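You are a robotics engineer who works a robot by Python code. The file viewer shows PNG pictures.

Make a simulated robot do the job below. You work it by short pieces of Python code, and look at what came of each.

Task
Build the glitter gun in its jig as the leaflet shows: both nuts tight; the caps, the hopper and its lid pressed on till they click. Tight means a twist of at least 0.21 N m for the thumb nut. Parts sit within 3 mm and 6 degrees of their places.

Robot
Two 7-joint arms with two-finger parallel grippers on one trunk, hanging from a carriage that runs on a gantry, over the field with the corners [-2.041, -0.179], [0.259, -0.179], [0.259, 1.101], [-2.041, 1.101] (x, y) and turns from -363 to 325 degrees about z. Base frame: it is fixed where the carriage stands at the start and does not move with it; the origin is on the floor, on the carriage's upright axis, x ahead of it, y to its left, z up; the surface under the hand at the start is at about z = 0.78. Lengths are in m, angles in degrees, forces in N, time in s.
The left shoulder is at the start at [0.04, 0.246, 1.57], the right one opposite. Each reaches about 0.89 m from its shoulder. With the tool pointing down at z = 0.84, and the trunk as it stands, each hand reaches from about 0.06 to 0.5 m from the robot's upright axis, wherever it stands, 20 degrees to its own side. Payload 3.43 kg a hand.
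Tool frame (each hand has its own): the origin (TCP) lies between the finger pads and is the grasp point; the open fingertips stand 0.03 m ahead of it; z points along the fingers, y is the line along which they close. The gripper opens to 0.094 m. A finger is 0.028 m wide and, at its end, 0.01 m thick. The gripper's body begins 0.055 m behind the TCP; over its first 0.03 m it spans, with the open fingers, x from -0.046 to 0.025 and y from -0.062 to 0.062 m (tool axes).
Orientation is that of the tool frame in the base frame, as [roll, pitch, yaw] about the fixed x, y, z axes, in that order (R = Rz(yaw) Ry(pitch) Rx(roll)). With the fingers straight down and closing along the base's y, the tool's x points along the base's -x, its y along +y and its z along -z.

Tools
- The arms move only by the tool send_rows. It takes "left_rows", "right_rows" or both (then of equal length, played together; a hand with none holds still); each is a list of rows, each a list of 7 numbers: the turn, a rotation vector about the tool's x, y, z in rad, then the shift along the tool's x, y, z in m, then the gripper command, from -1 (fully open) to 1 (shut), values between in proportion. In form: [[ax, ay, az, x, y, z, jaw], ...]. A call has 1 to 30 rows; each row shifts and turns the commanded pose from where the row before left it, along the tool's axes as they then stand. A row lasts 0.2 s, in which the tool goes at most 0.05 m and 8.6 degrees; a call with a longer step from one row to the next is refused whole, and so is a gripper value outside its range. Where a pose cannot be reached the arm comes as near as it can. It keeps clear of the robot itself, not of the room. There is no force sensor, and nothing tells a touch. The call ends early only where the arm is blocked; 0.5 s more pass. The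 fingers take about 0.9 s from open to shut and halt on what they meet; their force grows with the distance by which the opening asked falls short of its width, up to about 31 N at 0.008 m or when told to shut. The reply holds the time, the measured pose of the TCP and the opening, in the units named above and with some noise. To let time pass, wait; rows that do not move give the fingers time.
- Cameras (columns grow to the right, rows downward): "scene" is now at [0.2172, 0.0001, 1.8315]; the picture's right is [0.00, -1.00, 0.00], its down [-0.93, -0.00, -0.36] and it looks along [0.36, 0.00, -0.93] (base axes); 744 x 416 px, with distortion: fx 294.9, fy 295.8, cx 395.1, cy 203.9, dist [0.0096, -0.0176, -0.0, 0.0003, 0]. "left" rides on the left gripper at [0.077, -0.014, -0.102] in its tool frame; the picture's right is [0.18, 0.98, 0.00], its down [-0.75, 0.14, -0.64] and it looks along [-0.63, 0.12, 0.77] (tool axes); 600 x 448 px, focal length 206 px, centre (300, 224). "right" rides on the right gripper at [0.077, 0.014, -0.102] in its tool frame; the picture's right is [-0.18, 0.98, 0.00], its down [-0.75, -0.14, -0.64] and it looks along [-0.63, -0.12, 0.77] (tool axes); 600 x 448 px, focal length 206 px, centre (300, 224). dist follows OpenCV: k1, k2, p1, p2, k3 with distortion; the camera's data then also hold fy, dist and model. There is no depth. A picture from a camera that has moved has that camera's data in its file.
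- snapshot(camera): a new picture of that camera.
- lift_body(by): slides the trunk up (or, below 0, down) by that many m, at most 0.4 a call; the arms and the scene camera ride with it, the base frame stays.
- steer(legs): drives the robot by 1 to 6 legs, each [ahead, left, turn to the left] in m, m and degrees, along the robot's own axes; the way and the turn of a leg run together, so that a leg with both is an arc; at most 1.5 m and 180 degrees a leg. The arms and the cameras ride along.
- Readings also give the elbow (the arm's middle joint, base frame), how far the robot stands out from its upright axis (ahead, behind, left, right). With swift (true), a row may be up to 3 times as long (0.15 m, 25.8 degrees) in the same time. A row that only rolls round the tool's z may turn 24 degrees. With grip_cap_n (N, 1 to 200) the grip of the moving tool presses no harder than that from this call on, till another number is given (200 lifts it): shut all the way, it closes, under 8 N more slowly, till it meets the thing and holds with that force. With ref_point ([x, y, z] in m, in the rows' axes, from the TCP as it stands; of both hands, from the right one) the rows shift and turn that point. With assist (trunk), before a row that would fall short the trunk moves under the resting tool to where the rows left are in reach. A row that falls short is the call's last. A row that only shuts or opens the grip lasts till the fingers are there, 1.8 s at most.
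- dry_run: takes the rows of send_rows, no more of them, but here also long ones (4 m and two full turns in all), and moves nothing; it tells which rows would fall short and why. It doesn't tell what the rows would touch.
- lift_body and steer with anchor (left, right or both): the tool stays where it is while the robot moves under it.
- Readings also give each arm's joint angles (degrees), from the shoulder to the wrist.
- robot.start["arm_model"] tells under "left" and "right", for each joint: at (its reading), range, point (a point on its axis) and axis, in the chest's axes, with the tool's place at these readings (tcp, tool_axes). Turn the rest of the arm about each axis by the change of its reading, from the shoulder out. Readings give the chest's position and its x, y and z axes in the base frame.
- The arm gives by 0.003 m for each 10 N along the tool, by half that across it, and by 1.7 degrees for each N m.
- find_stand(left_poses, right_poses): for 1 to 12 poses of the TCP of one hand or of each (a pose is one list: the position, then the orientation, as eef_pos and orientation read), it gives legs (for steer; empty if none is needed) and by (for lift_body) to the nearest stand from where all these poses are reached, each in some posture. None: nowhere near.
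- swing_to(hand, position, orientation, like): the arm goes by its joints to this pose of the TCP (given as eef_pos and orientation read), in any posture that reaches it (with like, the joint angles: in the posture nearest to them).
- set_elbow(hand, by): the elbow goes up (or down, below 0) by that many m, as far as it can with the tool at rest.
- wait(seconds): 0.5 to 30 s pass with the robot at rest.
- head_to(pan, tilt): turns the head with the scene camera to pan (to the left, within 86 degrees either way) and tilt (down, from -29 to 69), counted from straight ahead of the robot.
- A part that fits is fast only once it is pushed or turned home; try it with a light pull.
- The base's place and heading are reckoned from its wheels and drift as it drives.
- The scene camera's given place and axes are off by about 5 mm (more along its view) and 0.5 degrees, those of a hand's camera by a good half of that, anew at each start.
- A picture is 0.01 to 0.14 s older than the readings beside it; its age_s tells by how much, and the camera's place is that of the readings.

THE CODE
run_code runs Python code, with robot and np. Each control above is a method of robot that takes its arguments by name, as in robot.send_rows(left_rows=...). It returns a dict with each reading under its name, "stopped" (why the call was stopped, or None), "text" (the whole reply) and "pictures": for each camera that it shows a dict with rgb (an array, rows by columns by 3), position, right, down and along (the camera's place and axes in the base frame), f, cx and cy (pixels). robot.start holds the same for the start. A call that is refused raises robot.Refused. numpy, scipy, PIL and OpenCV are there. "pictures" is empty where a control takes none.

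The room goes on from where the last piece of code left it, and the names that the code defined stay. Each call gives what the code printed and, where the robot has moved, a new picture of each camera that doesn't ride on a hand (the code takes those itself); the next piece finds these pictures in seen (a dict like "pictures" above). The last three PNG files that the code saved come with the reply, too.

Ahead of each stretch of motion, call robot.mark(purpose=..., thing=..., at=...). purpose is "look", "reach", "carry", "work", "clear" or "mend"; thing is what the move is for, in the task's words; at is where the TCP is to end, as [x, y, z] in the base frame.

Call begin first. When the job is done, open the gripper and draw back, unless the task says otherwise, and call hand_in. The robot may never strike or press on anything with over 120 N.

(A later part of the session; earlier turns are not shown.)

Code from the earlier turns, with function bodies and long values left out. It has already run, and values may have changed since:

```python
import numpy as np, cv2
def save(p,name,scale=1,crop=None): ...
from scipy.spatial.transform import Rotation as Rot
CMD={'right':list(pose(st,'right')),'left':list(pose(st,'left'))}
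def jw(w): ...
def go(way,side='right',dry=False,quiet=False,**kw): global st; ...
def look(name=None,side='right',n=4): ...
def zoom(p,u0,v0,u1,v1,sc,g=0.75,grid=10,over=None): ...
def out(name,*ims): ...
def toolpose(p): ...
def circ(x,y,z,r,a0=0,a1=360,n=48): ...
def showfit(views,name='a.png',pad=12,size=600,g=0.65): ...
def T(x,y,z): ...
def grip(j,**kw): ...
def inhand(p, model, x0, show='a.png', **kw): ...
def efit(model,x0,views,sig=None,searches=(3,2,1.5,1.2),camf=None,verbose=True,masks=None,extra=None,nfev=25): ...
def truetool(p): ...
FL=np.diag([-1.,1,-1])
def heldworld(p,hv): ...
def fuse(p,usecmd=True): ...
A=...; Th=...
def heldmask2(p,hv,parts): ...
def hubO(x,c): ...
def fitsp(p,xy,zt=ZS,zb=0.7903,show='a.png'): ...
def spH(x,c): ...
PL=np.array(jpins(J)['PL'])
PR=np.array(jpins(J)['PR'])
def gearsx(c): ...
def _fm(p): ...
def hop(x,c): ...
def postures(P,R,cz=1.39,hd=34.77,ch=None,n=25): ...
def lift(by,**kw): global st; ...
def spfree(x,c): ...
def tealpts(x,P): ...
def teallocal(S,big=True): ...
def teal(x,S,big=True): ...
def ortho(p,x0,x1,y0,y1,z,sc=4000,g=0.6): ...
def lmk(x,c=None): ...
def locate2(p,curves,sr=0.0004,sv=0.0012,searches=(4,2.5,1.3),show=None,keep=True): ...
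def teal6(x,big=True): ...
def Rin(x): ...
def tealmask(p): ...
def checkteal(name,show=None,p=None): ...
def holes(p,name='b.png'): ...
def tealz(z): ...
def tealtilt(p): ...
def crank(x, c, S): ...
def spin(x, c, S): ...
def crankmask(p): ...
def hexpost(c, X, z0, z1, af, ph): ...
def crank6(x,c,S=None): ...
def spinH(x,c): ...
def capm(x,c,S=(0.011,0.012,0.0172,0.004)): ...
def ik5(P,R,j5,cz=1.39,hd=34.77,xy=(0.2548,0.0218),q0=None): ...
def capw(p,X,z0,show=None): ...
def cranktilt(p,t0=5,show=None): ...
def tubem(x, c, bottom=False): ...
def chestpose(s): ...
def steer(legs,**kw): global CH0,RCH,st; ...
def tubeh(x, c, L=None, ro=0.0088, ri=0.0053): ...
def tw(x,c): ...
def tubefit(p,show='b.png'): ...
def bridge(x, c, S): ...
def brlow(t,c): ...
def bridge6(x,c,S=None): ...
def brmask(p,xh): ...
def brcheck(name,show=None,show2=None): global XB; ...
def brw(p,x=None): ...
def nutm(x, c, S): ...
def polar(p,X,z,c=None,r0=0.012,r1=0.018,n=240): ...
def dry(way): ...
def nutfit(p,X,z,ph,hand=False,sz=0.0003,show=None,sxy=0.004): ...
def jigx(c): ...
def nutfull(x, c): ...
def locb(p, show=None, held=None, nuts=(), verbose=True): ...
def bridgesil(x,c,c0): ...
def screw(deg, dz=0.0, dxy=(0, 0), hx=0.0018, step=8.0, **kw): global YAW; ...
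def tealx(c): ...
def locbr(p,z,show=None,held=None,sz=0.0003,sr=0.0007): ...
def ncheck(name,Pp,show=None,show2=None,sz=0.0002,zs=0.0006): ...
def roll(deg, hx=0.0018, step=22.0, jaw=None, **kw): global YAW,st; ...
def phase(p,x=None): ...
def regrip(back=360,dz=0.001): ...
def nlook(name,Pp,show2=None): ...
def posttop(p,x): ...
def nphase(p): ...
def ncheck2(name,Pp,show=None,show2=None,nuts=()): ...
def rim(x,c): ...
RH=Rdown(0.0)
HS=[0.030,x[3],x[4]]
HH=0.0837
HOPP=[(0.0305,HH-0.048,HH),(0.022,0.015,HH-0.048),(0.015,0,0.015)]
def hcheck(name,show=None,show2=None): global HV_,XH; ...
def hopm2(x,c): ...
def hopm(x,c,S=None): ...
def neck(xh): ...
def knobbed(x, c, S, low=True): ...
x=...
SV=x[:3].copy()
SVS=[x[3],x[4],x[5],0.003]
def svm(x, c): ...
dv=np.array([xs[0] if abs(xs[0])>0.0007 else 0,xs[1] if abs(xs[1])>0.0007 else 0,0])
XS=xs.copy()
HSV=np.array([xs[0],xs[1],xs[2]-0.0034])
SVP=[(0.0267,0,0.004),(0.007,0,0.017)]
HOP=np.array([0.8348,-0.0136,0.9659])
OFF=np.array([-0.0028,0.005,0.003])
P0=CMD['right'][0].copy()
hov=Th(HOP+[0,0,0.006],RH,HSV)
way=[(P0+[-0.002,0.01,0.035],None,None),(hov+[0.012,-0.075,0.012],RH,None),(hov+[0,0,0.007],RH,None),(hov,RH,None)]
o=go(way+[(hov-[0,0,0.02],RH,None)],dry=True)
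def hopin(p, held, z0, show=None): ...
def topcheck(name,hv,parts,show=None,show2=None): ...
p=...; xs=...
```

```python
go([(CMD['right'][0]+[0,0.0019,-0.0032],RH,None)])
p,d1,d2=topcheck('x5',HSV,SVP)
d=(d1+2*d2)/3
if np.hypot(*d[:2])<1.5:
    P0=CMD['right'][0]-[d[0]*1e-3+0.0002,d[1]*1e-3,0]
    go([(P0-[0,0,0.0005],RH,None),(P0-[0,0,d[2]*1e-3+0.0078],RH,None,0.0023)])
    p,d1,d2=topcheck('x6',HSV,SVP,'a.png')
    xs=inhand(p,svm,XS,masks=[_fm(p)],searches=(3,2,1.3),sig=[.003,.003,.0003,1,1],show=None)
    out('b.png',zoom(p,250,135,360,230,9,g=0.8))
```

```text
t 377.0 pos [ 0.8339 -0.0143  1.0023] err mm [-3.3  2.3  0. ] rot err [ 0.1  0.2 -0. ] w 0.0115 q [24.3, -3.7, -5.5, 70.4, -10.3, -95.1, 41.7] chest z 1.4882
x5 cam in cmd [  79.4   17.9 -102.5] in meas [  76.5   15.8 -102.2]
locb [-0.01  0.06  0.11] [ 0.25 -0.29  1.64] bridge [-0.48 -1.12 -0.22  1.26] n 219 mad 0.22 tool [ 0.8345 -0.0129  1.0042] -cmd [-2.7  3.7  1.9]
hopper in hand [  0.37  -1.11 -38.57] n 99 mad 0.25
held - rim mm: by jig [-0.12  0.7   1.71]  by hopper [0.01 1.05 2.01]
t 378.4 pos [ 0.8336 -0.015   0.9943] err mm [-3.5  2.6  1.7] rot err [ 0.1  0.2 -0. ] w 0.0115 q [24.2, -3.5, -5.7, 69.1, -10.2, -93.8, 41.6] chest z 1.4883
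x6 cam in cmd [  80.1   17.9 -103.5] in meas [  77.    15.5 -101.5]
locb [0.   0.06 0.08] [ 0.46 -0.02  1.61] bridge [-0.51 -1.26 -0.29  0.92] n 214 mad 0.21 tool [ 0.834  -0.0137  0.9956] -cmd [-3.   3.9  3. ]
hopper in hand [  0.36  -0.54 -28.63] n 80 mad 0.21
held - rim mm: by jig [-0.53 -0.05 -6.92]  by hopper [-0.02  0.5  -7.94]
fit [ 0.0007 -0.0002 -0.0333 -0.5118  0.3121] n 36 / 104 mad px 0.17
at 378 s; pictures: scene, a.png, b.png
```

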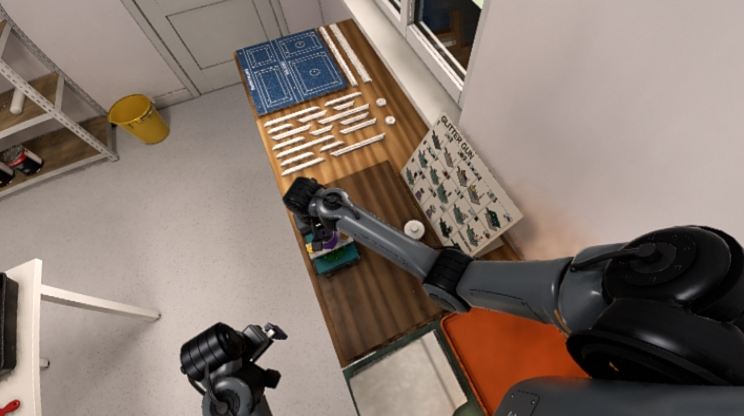

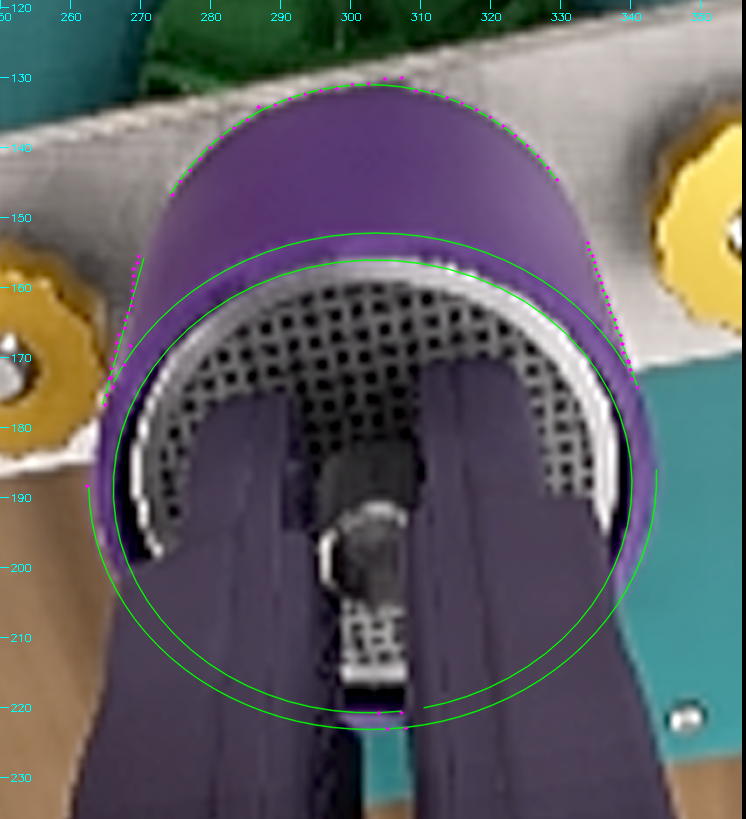

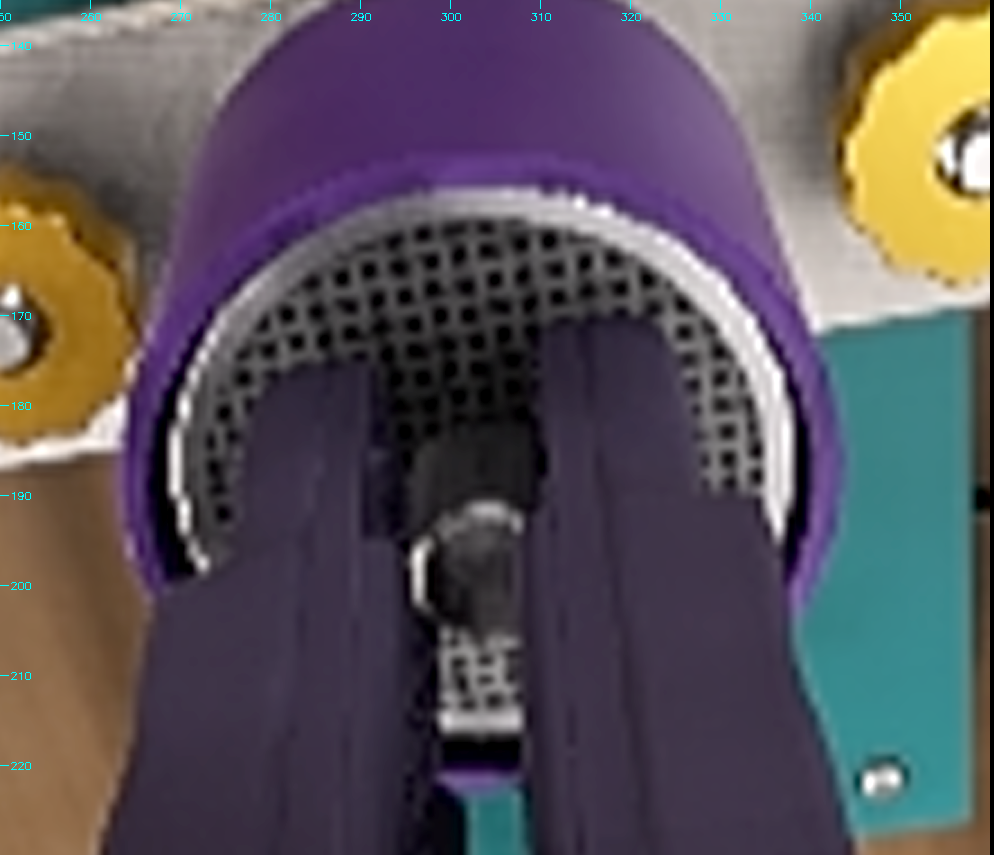

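```python
import inspect
P0=CMD['right'][0].copy()
robot.mark(purpose='clear',thing='sieve',at=list(P0+OFF+[0,0,0.04]))
grip(jw(0.021))
go([(P0+[0,0,0.012],None,jw(0.021),0.006),(P0+[0,0,0.04],None,jw(0.03),0.015)])
p=look('sv_after',n=8); save(p,'a.png',2)
```

```text
t 379.1 pos [ 0.8337 -0.0151  0.9943] err mm [-3.4  2.5  1.7] rot err [ 0.   0.2 -0. ] w 0.0214 q [24.2, -3.5, -5.7, 69.1, -10.2, -93.8, 41.6] chest z 1.4882
t 380.4 pos [ 0.8334 -0.0135  1.0347] err mm [-3.7  4.1  2.1] rot err [ 0.1  0.1 -0. ] w 0.0305 q [24.3, -4.3, -4.8, 75.2, -10.2, -100.0, 41.0] chest z 1.4882
sv_after cam in cmd [  80.8   17.6 -102.7] in meas [  77.3   13.7 -100.4]
at 380 s; pictures: scene, a.png
```

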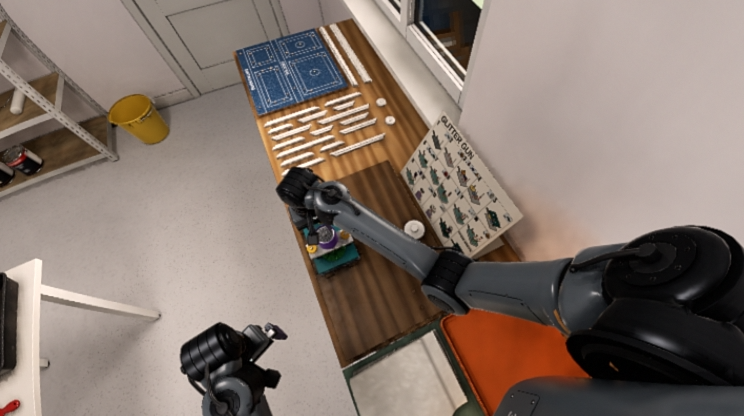

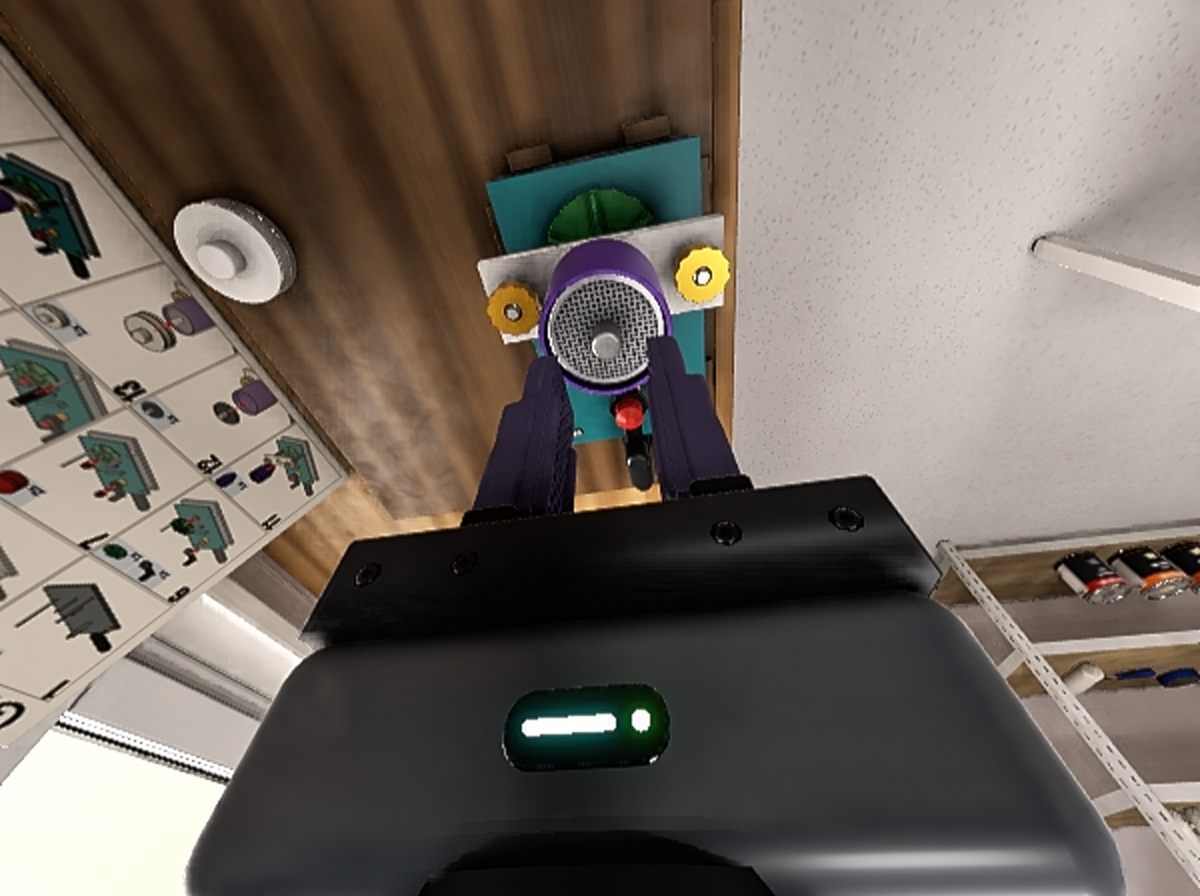

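```python
print(SVS,HS,HH,HOPP)
fm=_fm(p)
locb(p,None,held=heldmask2(p,FL@toolpose(p)[1].T@(HOP-(p['cmd'][0]+OFF))-[0,0,HH],HOPP),nuts=[(PR,0.912),(PL,0.912)],sr=0.0007)
x=efit(svm,[HOP[0],HOP[1],HOP[2]-0.004,0,0],[p],masks=[fm],sig=[0.003,0.003,0.005,8,8],searches=(2.5,2,1.5,1.2))
print(np.round((x[:3]-HOP)*1e3,2),x[3:])
showfit([p],'b.png')
from PIL import Image
Image.fromarray(p['rgb'][100:215,240:370].astype(np.uint8)).resize((1040,920),Image.BICUBIC).save('a.png')
```

```text
[np.float64(0.026207739370251733), np.float64(0.00626127363196672), np.float64(0.01367796097539233), 0.003] [0.03, np.float64(0.027441665058973417), np.float64(0.04801792109225006)] 0.0837 [(0.0305, 0.035699999999999996, 0.0837), (0.022, 0.015, 0.035699999999999996), (0.015, 0, 0.015)]
locb [-0.03  0.06  0.17] [1.97 0.32 1.17] bridge [-0.32 -0.99 -0.2   0.89] n 270 mad 0.23 tool [ 0.8348 -0.0135  1.0343] -cmd [-2.2  4.1  1.7]
fit [ 0.8349 -0.0135  0.9611  0.0803  0.6089] n 85 / 104 mad px 0.25
[ 0.05  0.08 -4.83] [0.08026988 0.60890676]
at 380 s; pictures: b.png, a.png
```

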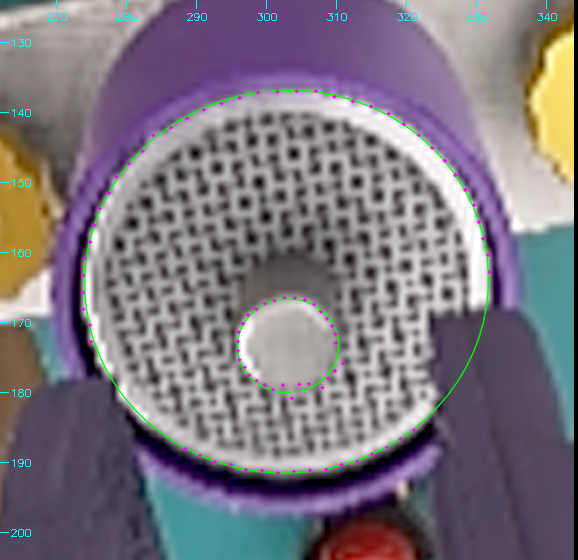

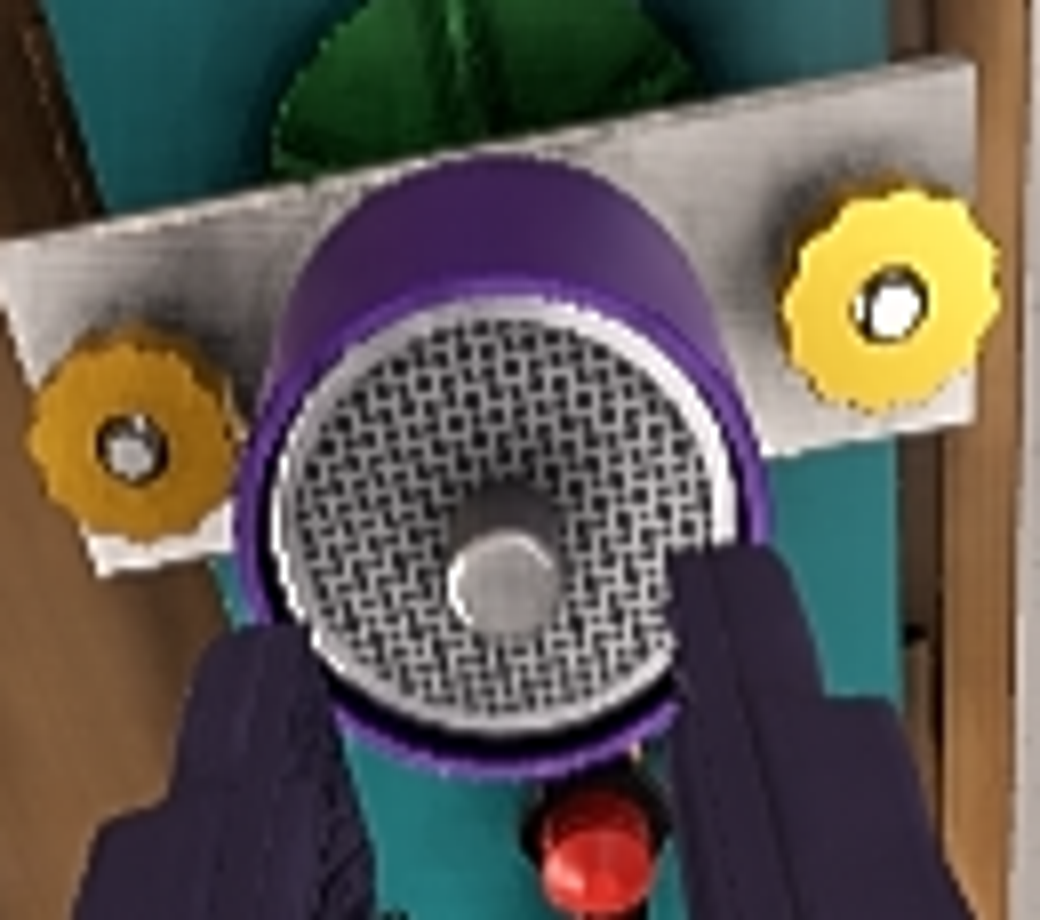

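```python
LS=[0.0345,0.0116,0.0138,0.0209]
x=efit(lambda x,c:knobbed(x[:3],c,[x[3],x[4],x[5],x[6]]),[0.790,-0.2884,0.8112,*LS],[p],sig=[.004,.004,.001,.002,.002,.002,.003],searches=(4,3,2,1.5,1.2))
showfit([p],'b.png',size=800,g=1.0)
out('a.png',zoom(p,75,85,160,165,10,1.2),zoom(p,10,130,115,195,7,1.0))
LID=x[:3].copy()
OFFP=np.array([-0.005,0.004,0.003])
P0=CMD['right'][0].copy()
Hov=np.array([LID[0],LID[1],0.885])-OFFP
way=[(P0+[-0.008,-0.06,0.0],None,jw(0.04),0.03),(np.array([Hov[0]+0.008,Hov[1]+0.06,0.96]),None,jw(0.044),0.045),(np.array([Hov[0],Hov[1],0.91]),None,jw(0.044),0.035),(Hov,None,jw(0.044),0.02)]
dry(way)
```

```text
fit [ 0.7908 -0.2883  0.8112  0.0347  0.0114  0.0137  0.0204] n 145 / 150 mad px 0.16
12 every row is in reach
at 380 s; pictures: scene, b.png, a.png
```

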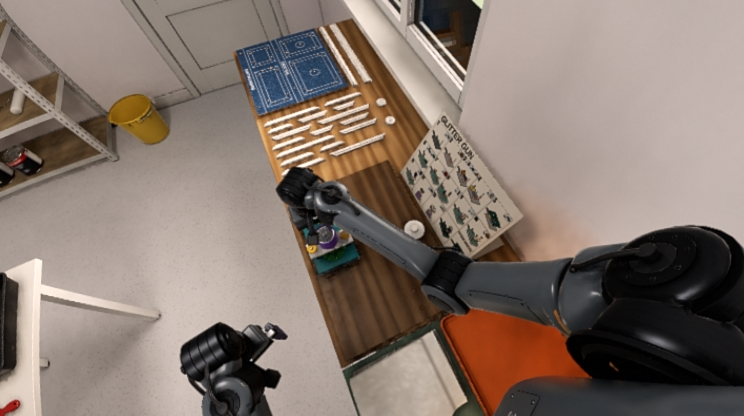

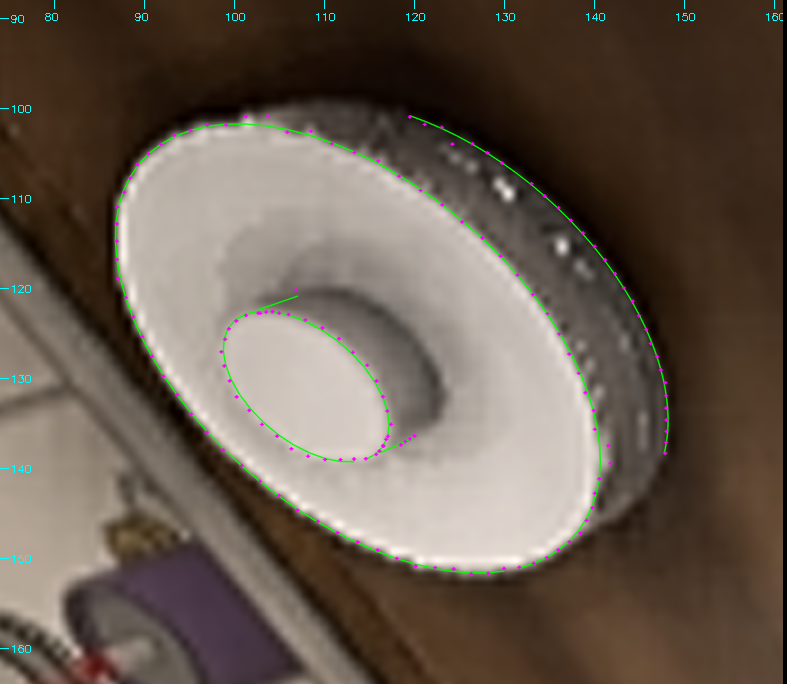

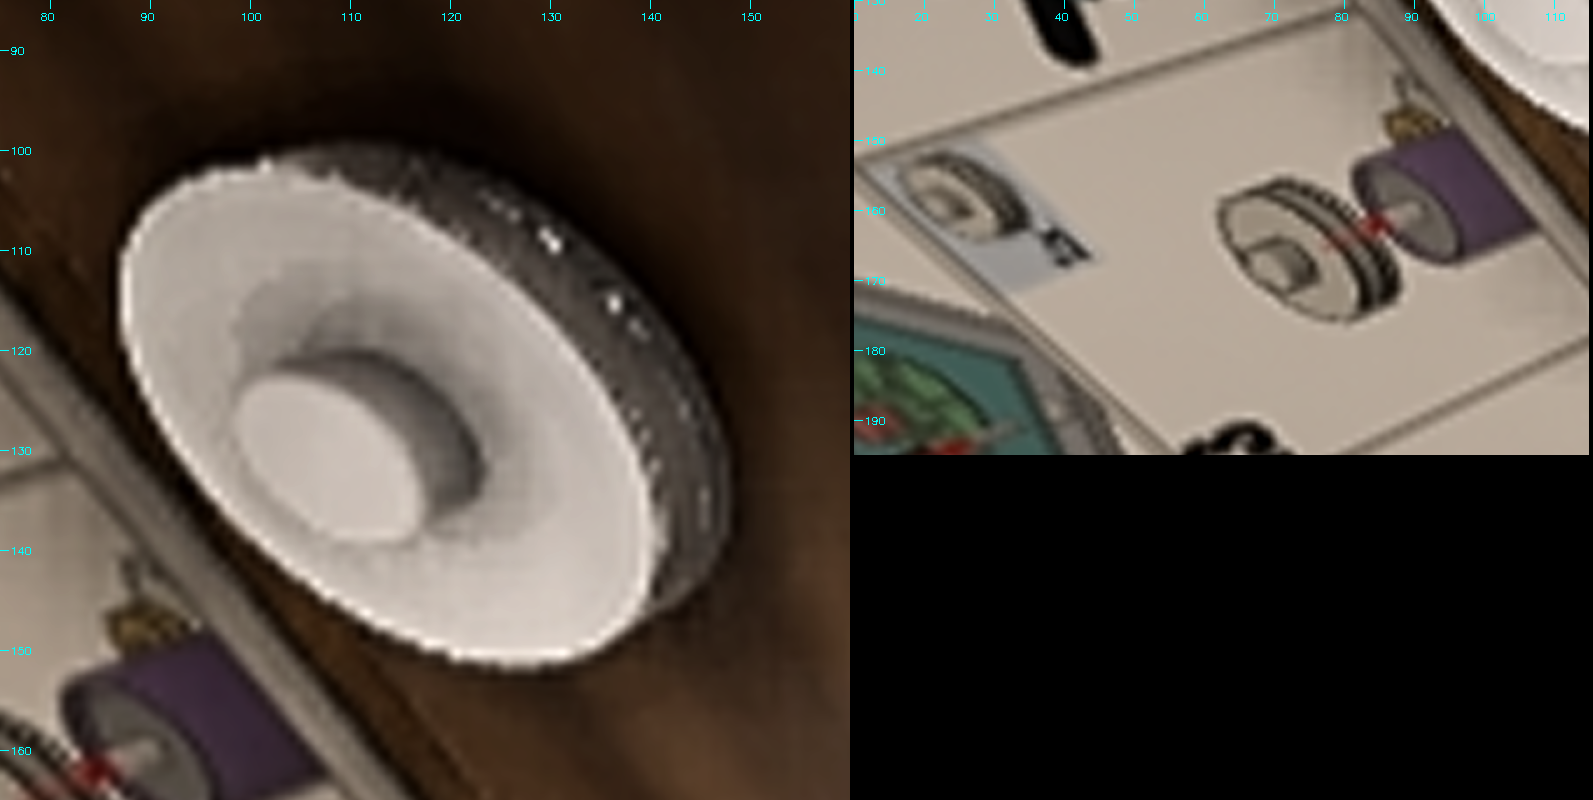

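```python
robot.mark(purpose='reach',thing='hopper lid',at=[float(LID[0]),float(LID[1]),0.8425])
Hov=np.array([LID[0],LID[1],0.875])-OFFP
way=[(P0+[-0.008,-0.06,0.0],None,jw(0.04),0.03),(np.array([Hov[0]+0.008,Hov[1]+0.06,0.96]),None,jw(0.044),0.045),(np.array([Hov[0],Hov[1],0.905]),None,jw(0.044),0.035),(Hov,None,jw(0.044),0.02)]
go(way)
p=look('lid_hover',n=8); fuse(p); save(p,'a.png',2)
P,R=truetool(p); h0=FL@R.T@(LID-P); print('expected in hand',np.round(h0*1e3,1))
LS=[0.0347,0.0114,0.0137,0.0204]
x=inhand(p,lambda x,c:knobbed(x[:3],c,LS),h0,masks=[_fm(p)],searches=(5,3,2,1.3),sig=[.004,.004,.003],show=None)
print(np.round(x*1e3,2)); showfit([p],'b.png',size=800,g=1.0)
```

```text
t 383.1 pos [ 0.7909 -0.2885  0.8745] err mm [-4.9  3.8  2.5] rot err [ 0.2  0.2 -0. ] w 0.0445 q [2.3, 4.6, 22.6, 77.0, -21.9, -80.4, 23.7] chest z 1.4883
lid_hover cam in cmd [  81.3   17.8 -104.7] in meas [  76.8   14.4 -101.9]
fused [ 0.7913 -0.2883  0.8744] spread [0.5 0.9 0.6]
expected in hand [ -0.3  -0.2 -63.2]
fit [-0.0022 -0.0009 -0.0639] n 130 / 150 mad px 0.23
[ -2.2   -0.91 -63.89]
at 383 s; pictures: scene, a.png, b.png
```

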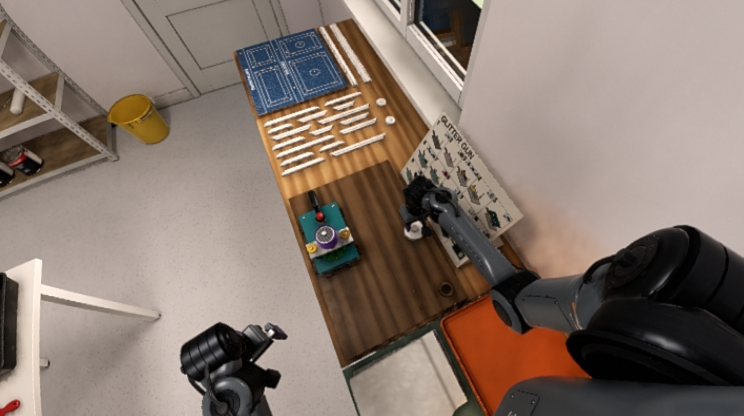

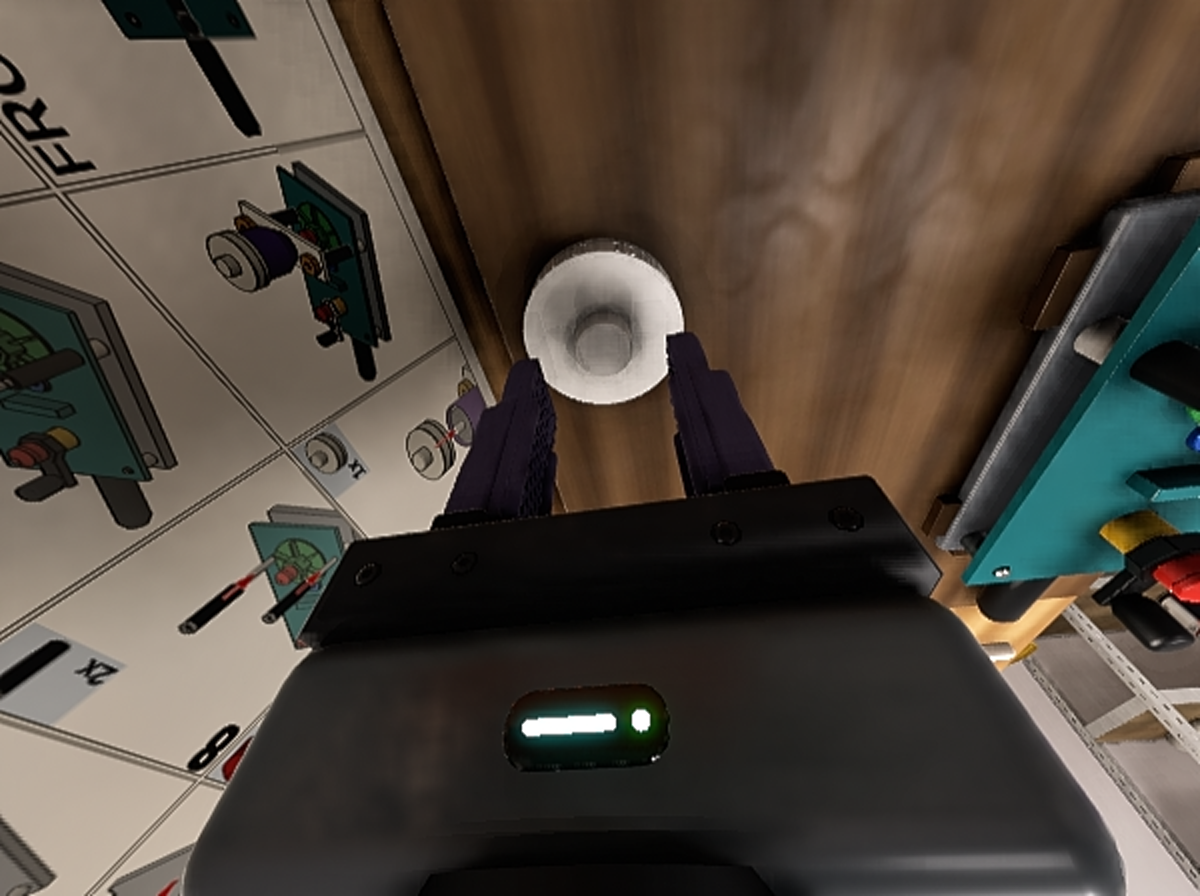

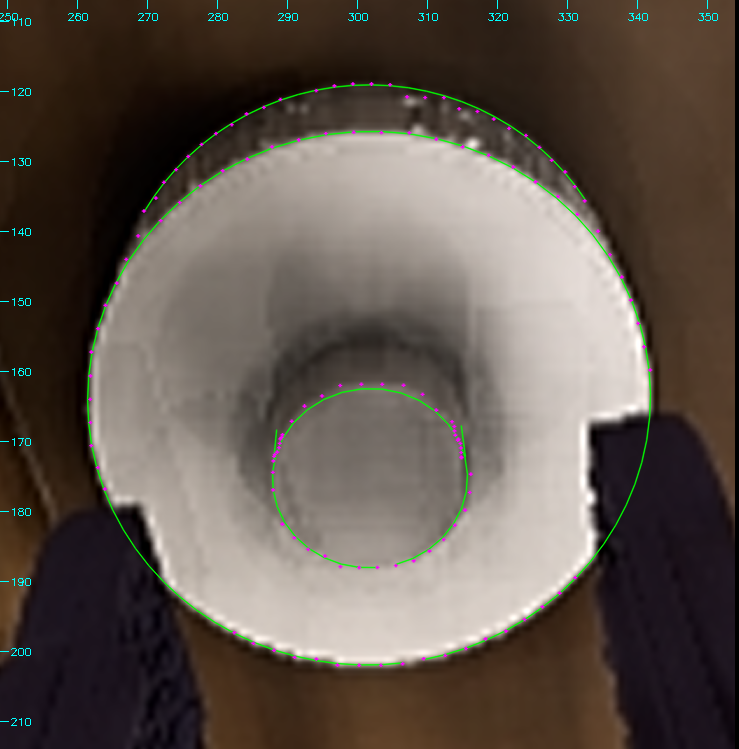

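```python
P0=CMD['right'][0].copy()
d=R@FL@np.array([x[0],x[1],0.0])
Pg=P0+[d[0],d[1],-0.0321]
go([(Pg+[0,0,0.012],None,jw(0.038),0.012),(Pg,None,jw(0.036),0.006)])
grip(1.0,grip_cap_n=200)
p=look('lid_grip',n=8); fuse(p)
x=inhand(p,lambda x,c:knobbed(x[:3],c,LS),[0,0,-0.0315],masks=[_fm(p)],searches=(5,3,2,1.3),sig=[.004,.004,.003],show=None)
print(np.round(x*1e3,2)); showfit([p],'b.png',size=800,g=1.0)
```

```text
t 384.8 pos [ 0.7912 -0.2896  0.8443] err mm [-2.4  3.7  4.4] rot err [0.1 0.1 0.1] w 0.0391 q [3.0, 6.5, 19.9, 70.4, -19.7, -74.6, 23.6] chest z 1.4883
t 385.4 pos [ 0.7898 -0.291   0.8443] err mm [-3.8  2.3  4.4] rot err [-0.  0. -0.] w 0.0225 q [3.0, 6.6, 19.9, 70.3, -19.7, -74.5, 23.6] chest z 1.4883
lid_grip cam in cmd [  79.4   17.3 -105.5] in meas [  75.6   15.  -101.1]
fused [ 0.7903 -0.2902  0.8432] spread [0.6 0.6 0.8]
fit [-0.0005 -0.     -0.0327] n 81 / 150 mad px 0.21
[ -0.55  -0.01 -32.66]
at 385 s; pictures: scene, b.png
```

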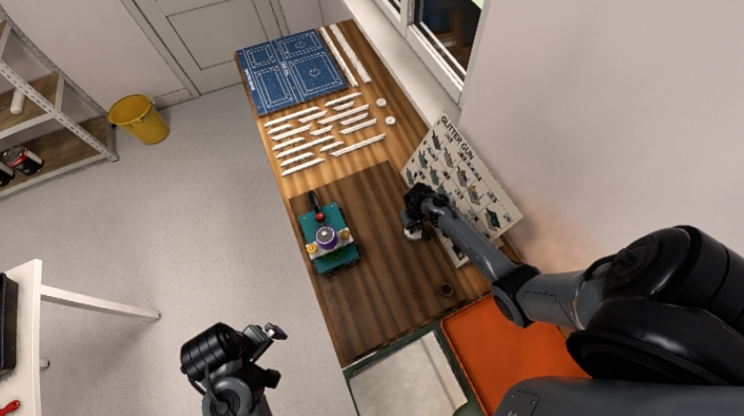

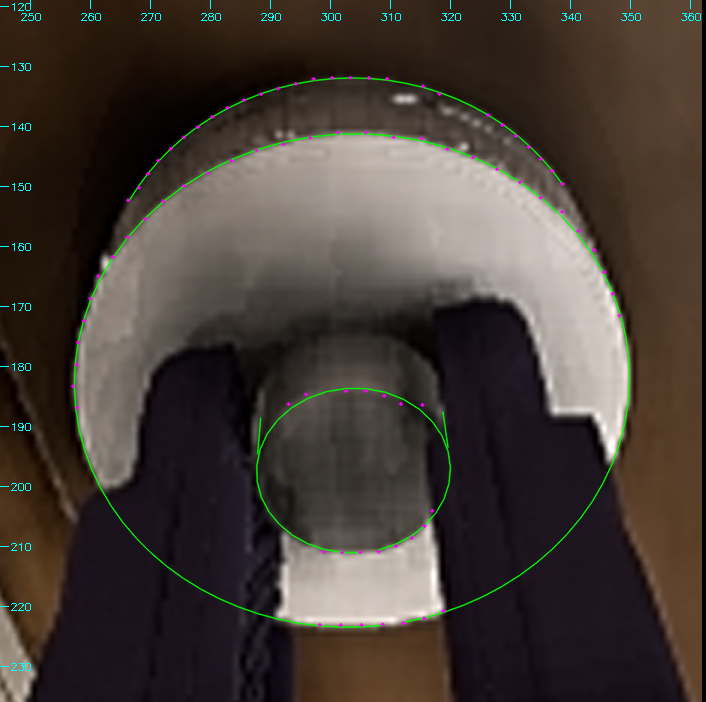

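```python
hvL=np.array([x[0],x[1],x[2]-LS[3]]); print(hvL)
LIDP=[(0.0352,0,0.0210),(0.012,0.021,0.035)]
P0=CMD['right'][0].copy()
OFFJ=np.array([-0.003,0.004,0.0023])
Pt=HOP+[0,0,0.014]-RH@FL@hvL-OFFJ
way=[(P0+[0,0.002,0.03],None,None,0.015),(np.array([P0[0]+0.012,P0[1]+0.06,0.97]),None,None,0.04),(np.array([Pt[0]-0.012,Pt[1]-0.10,Pt[2]+0.008]),None,None,0.04),(Pt+[0,-0.02,0.007],None,None,0.03),(Pt,None,None,0.012)]
dry(way)
robot.mark(purpose='carry',thing='hopper lid',at=[float(HOP[0]),float(HOP[1]),float(HOP[2]+0.042)])
go(way)
p=look('lid_over',n=8)
x2=inhand(p,lambda x,c:knobbed(x[:3],c,LS),x,masks=[_fm(p)],searches=(3,2,1.3),sig=[.004,.004,.003],show=None)
print(np.round(x2*1e3,2)); showfit([p],'b.png',size=800,g=1.0); save(p,'a.png',2)
```

```text
[-0.00054995 -0.00000751 -0.05306427]
15 every row is in reach
t 388.8 pos [ 0.835  -0.0127  1.0328] err mm [-3.3  4.9  2.1] rot err [ 0.1  0.4 -0. ] w 0.0225 q [25.0, -4.5, -4.2, 73.8, -11.9, -99.6, 42.3] chest z 1.4883
lid_over cam in cmd [  79.5   19.3 -103.9] in meas [  76.9   14.6 -101.2]
fit [-0.0006  0.     -0.0325] n 82 / 150 mad px 0.34
[ -0.62   0.05 -32.54]
at 389 s; pictures: scene, b.png, a.png
```

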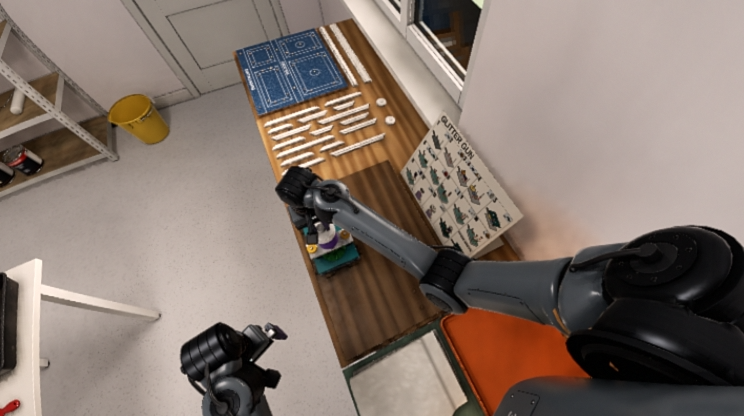

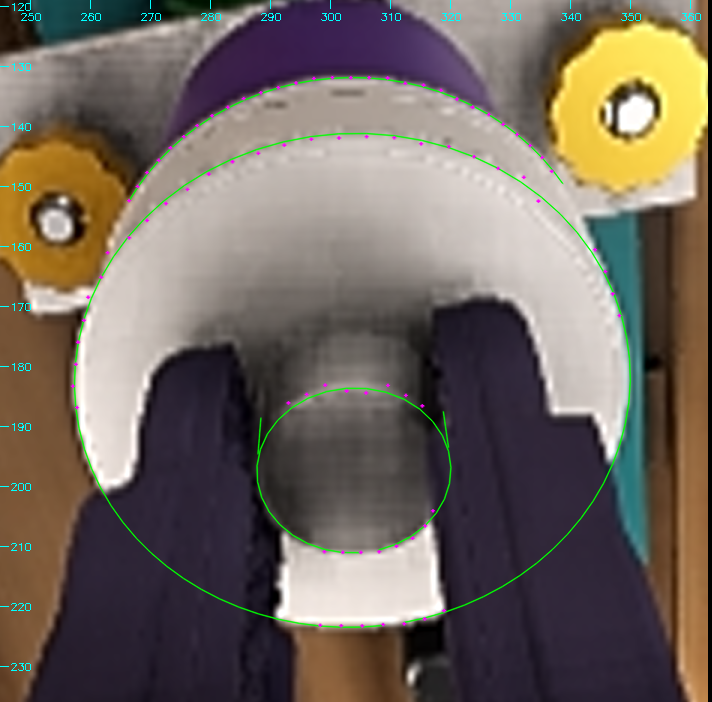

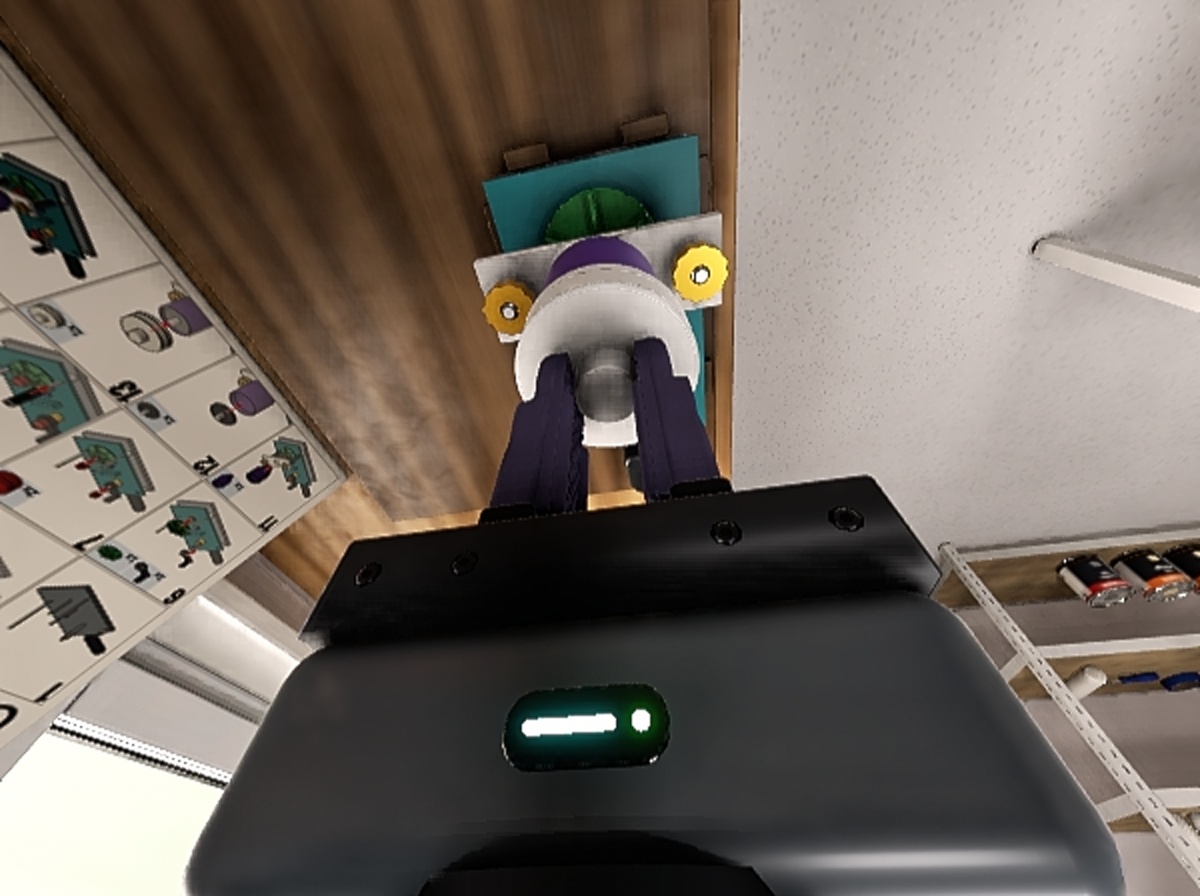

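```python
hvL=np.array([-0.0006,0.0,-0.0326-LS[3]])
p,d1,d2=topcheck('lid_chk',hvL,LIDP,'a.png','b.png')
P,R=truetool(p); print(np.round(np.degrees(Rot.from_matrix(R@RH.T).as_rotvec()),2))
```

```text
lid_chk cam in cmd [  79.5   19.3 -103.9] in meas [  76.9   14.6 -101.2]
locb [-0.01  0.05  0.1 ] [ 1.77 -0.16  0.9 ] bridge [-0.38 -1.17 -0.26  1.02] n 184 mad 0.23 tool [ 0.8367 -0.0124  1.033 ] -cmd [-1.7  5.2  2.3]
hopper in hand [ -1.33  -1.67 -67.26] n 30 mad 0.19
held - rim mm: by jig [ 0.79  1.31 14.09]  by hopper [ 0.86  1.63 14.26]
[0.14 0.51 0.08]
at 389 s; pictures: b.png, a.png
```

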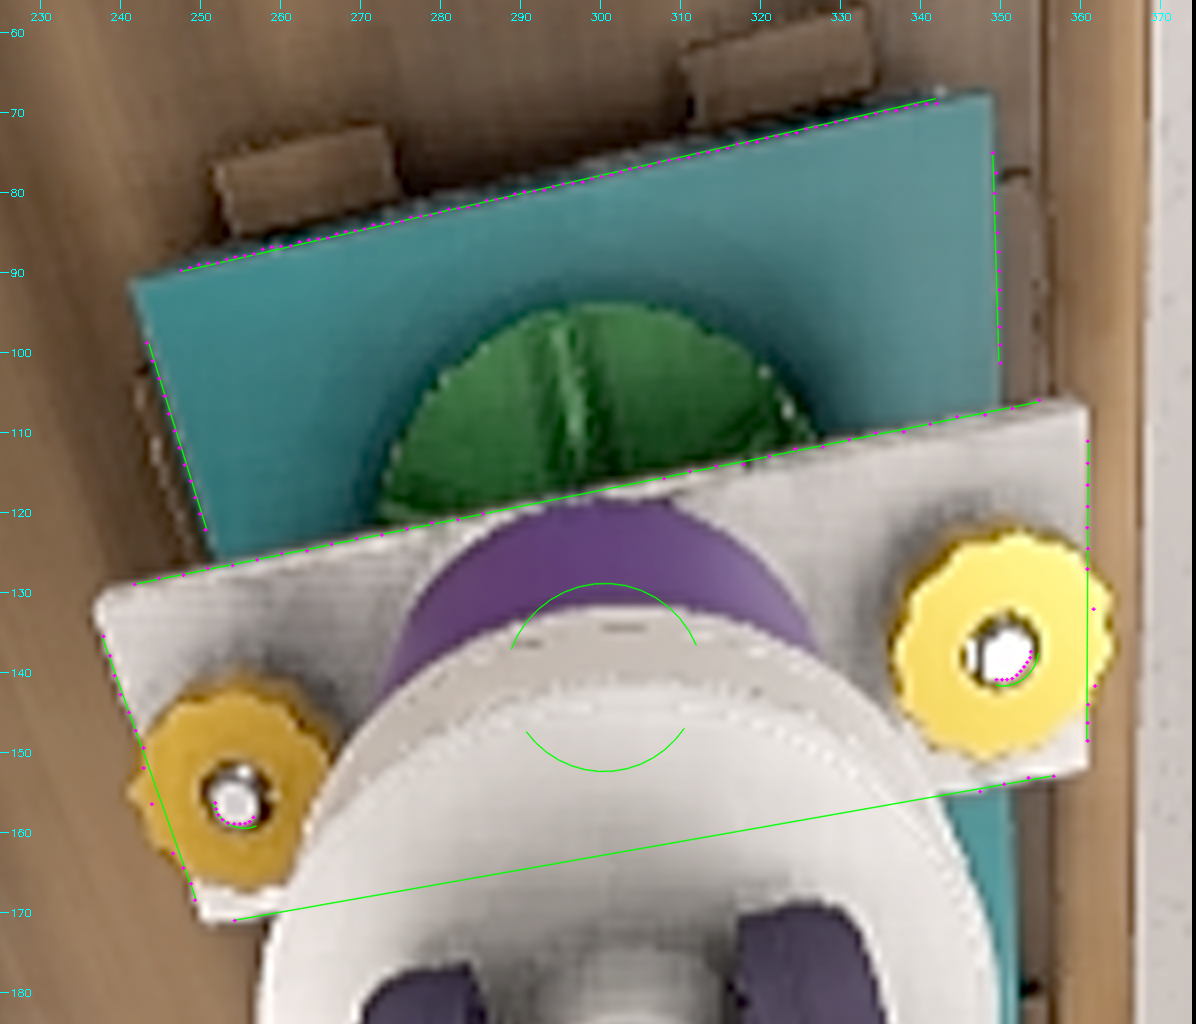

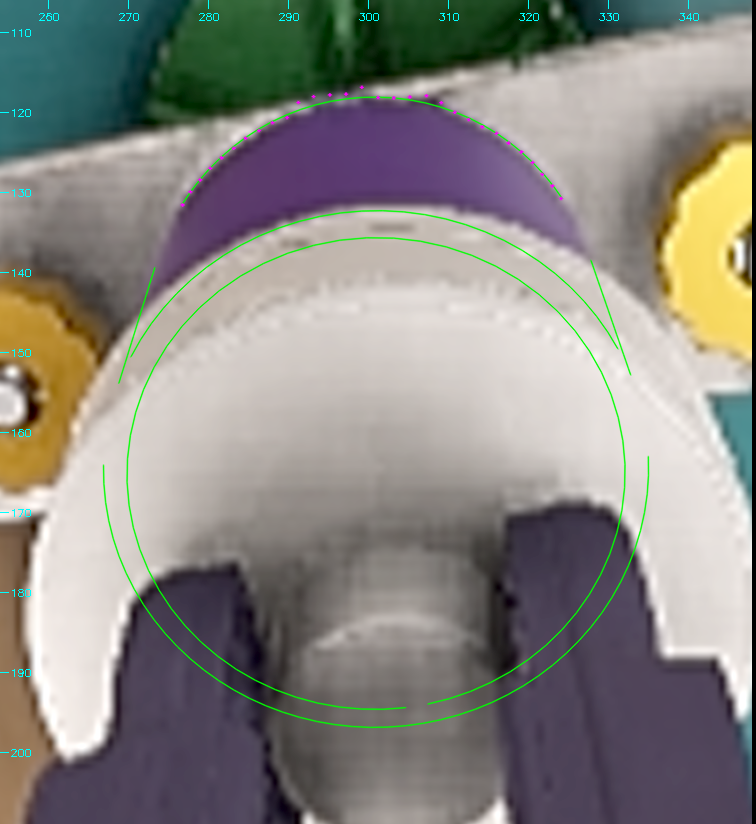

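```python
P0=CMD['right'][0].copy()
d=(d1+d2)/2*1e-3
go([(P0+[-d[0],-d[1],-0.0112],None,None,0.004)])
p,d1,d2=topcheck('lid_chk2',hvL,LIDP,'a.png',None)
P,R=truetool(p); print(np.round(np.degrees(Rot.from_matrix(R@RH.T).as_rotvec()),2))
```

```text
t 389.7 pos [ 0.8336 -0.0164  1.0224] err mm [-3.9  2.7  2.9] rot err [ 0.3  0.3 -0. ] w 0.0225 q [24.2, -4.2, -4.3, 73.4, -11.9, -98.2, 42.2] chest z 1.4883
lid_chk2 cam in cmd [  81.7   17.8 -104.2] in meas [  78.3   15.6 -100.8]
locb [-0.    0.06  0.11] [2.41 0.18 0.76] bridge [-0.42 -1.22 -0.3   1.18] n 194 mad 0.24 tool [ 0.8344 -0.015   1.022 ] -cmd [-3.1  4.1  2.5]
hopper in hand [  0.87   0.83 -56.06] n 27 mad 0.1
held - rim mm: by jig [-1.45 -1.18  3.09]  by hopper [-1.44 -0.84  3.07]
[0.22 0.47 0.03]
at 390 s; pictures: scene, a.png
```

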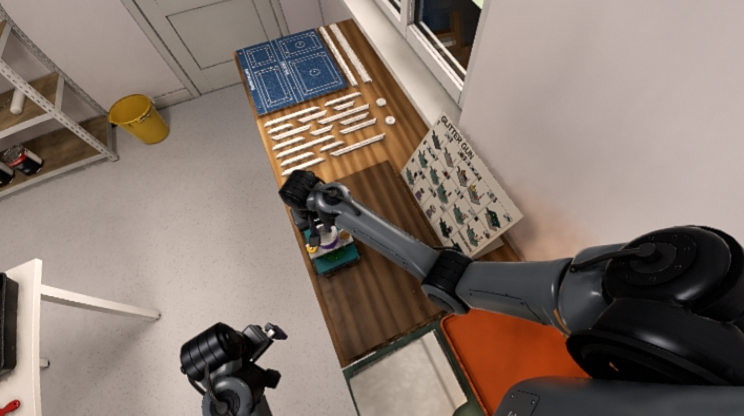

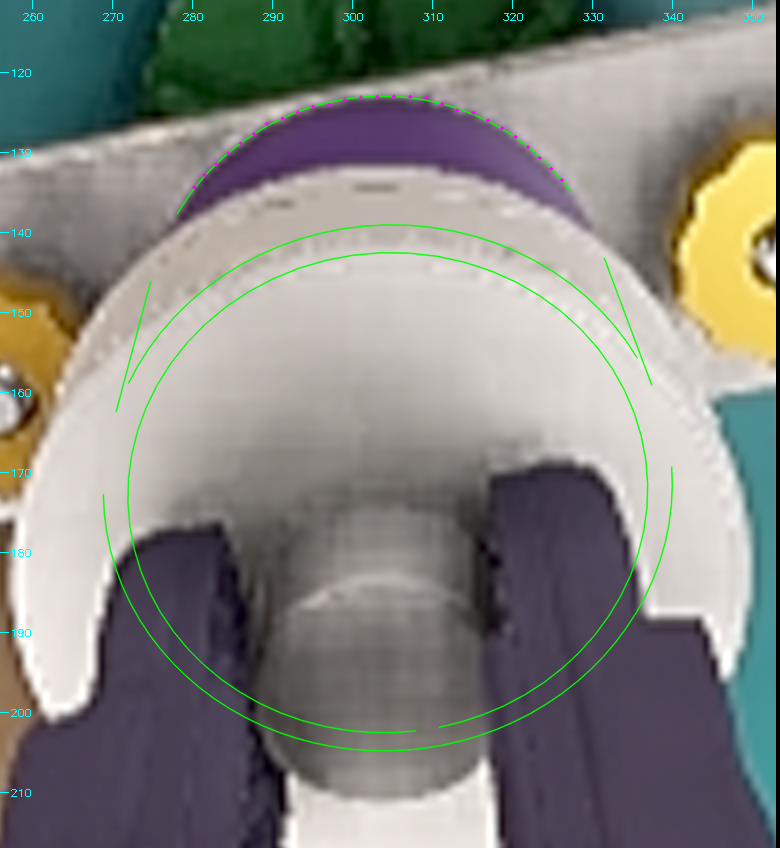

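```python
P0=CMD['right'][0].copy()
go([(P0+[0.0010,0.0006,-0.0020],None,None,0.002)])
p,d1,d2=topcheck('lid_chk3',hvL,LIDP,'a.png',None)
P,R=truetool(p); print(np.round(np.degrees(Rot.from_matrix(R@RH.T).as_rotvec()),2))
```

```text
t 390.4 pos [ 0.8347 -0.014   1.0189] err mm [-3.8  4.5  1.4] rot err [ 0.1  0.4 -0. ] w 0.0225 q [24.4, -4.1, -4.4, 72.7, -11.8, -97.7, 42.2] chest z 1.4883
lid_chk3 cam in cmd [  80.7   17.9 -103.9] in meas [  77.6   13.6 -101.9]
locb [-0.02  0.05  0.13] [0.87 0.84 1.33] bridge [-0.55 -1.14 -0.23  1.14] n 194 mad 0.24 tool [ 0.8351 -0.0137  1.0204] -cmd [-3.4  4.8  3. ]
hopper in hand [ -0.2   -0.26 -54.5 ] n 28 mad 0.11
held - rim mm: by jig [-0.62  0.08  1.54]  by hopper [-0.39  0.26  1.51]
[0.16 0.33 0.08]
at 390 s; pictures: scene, a.png
```

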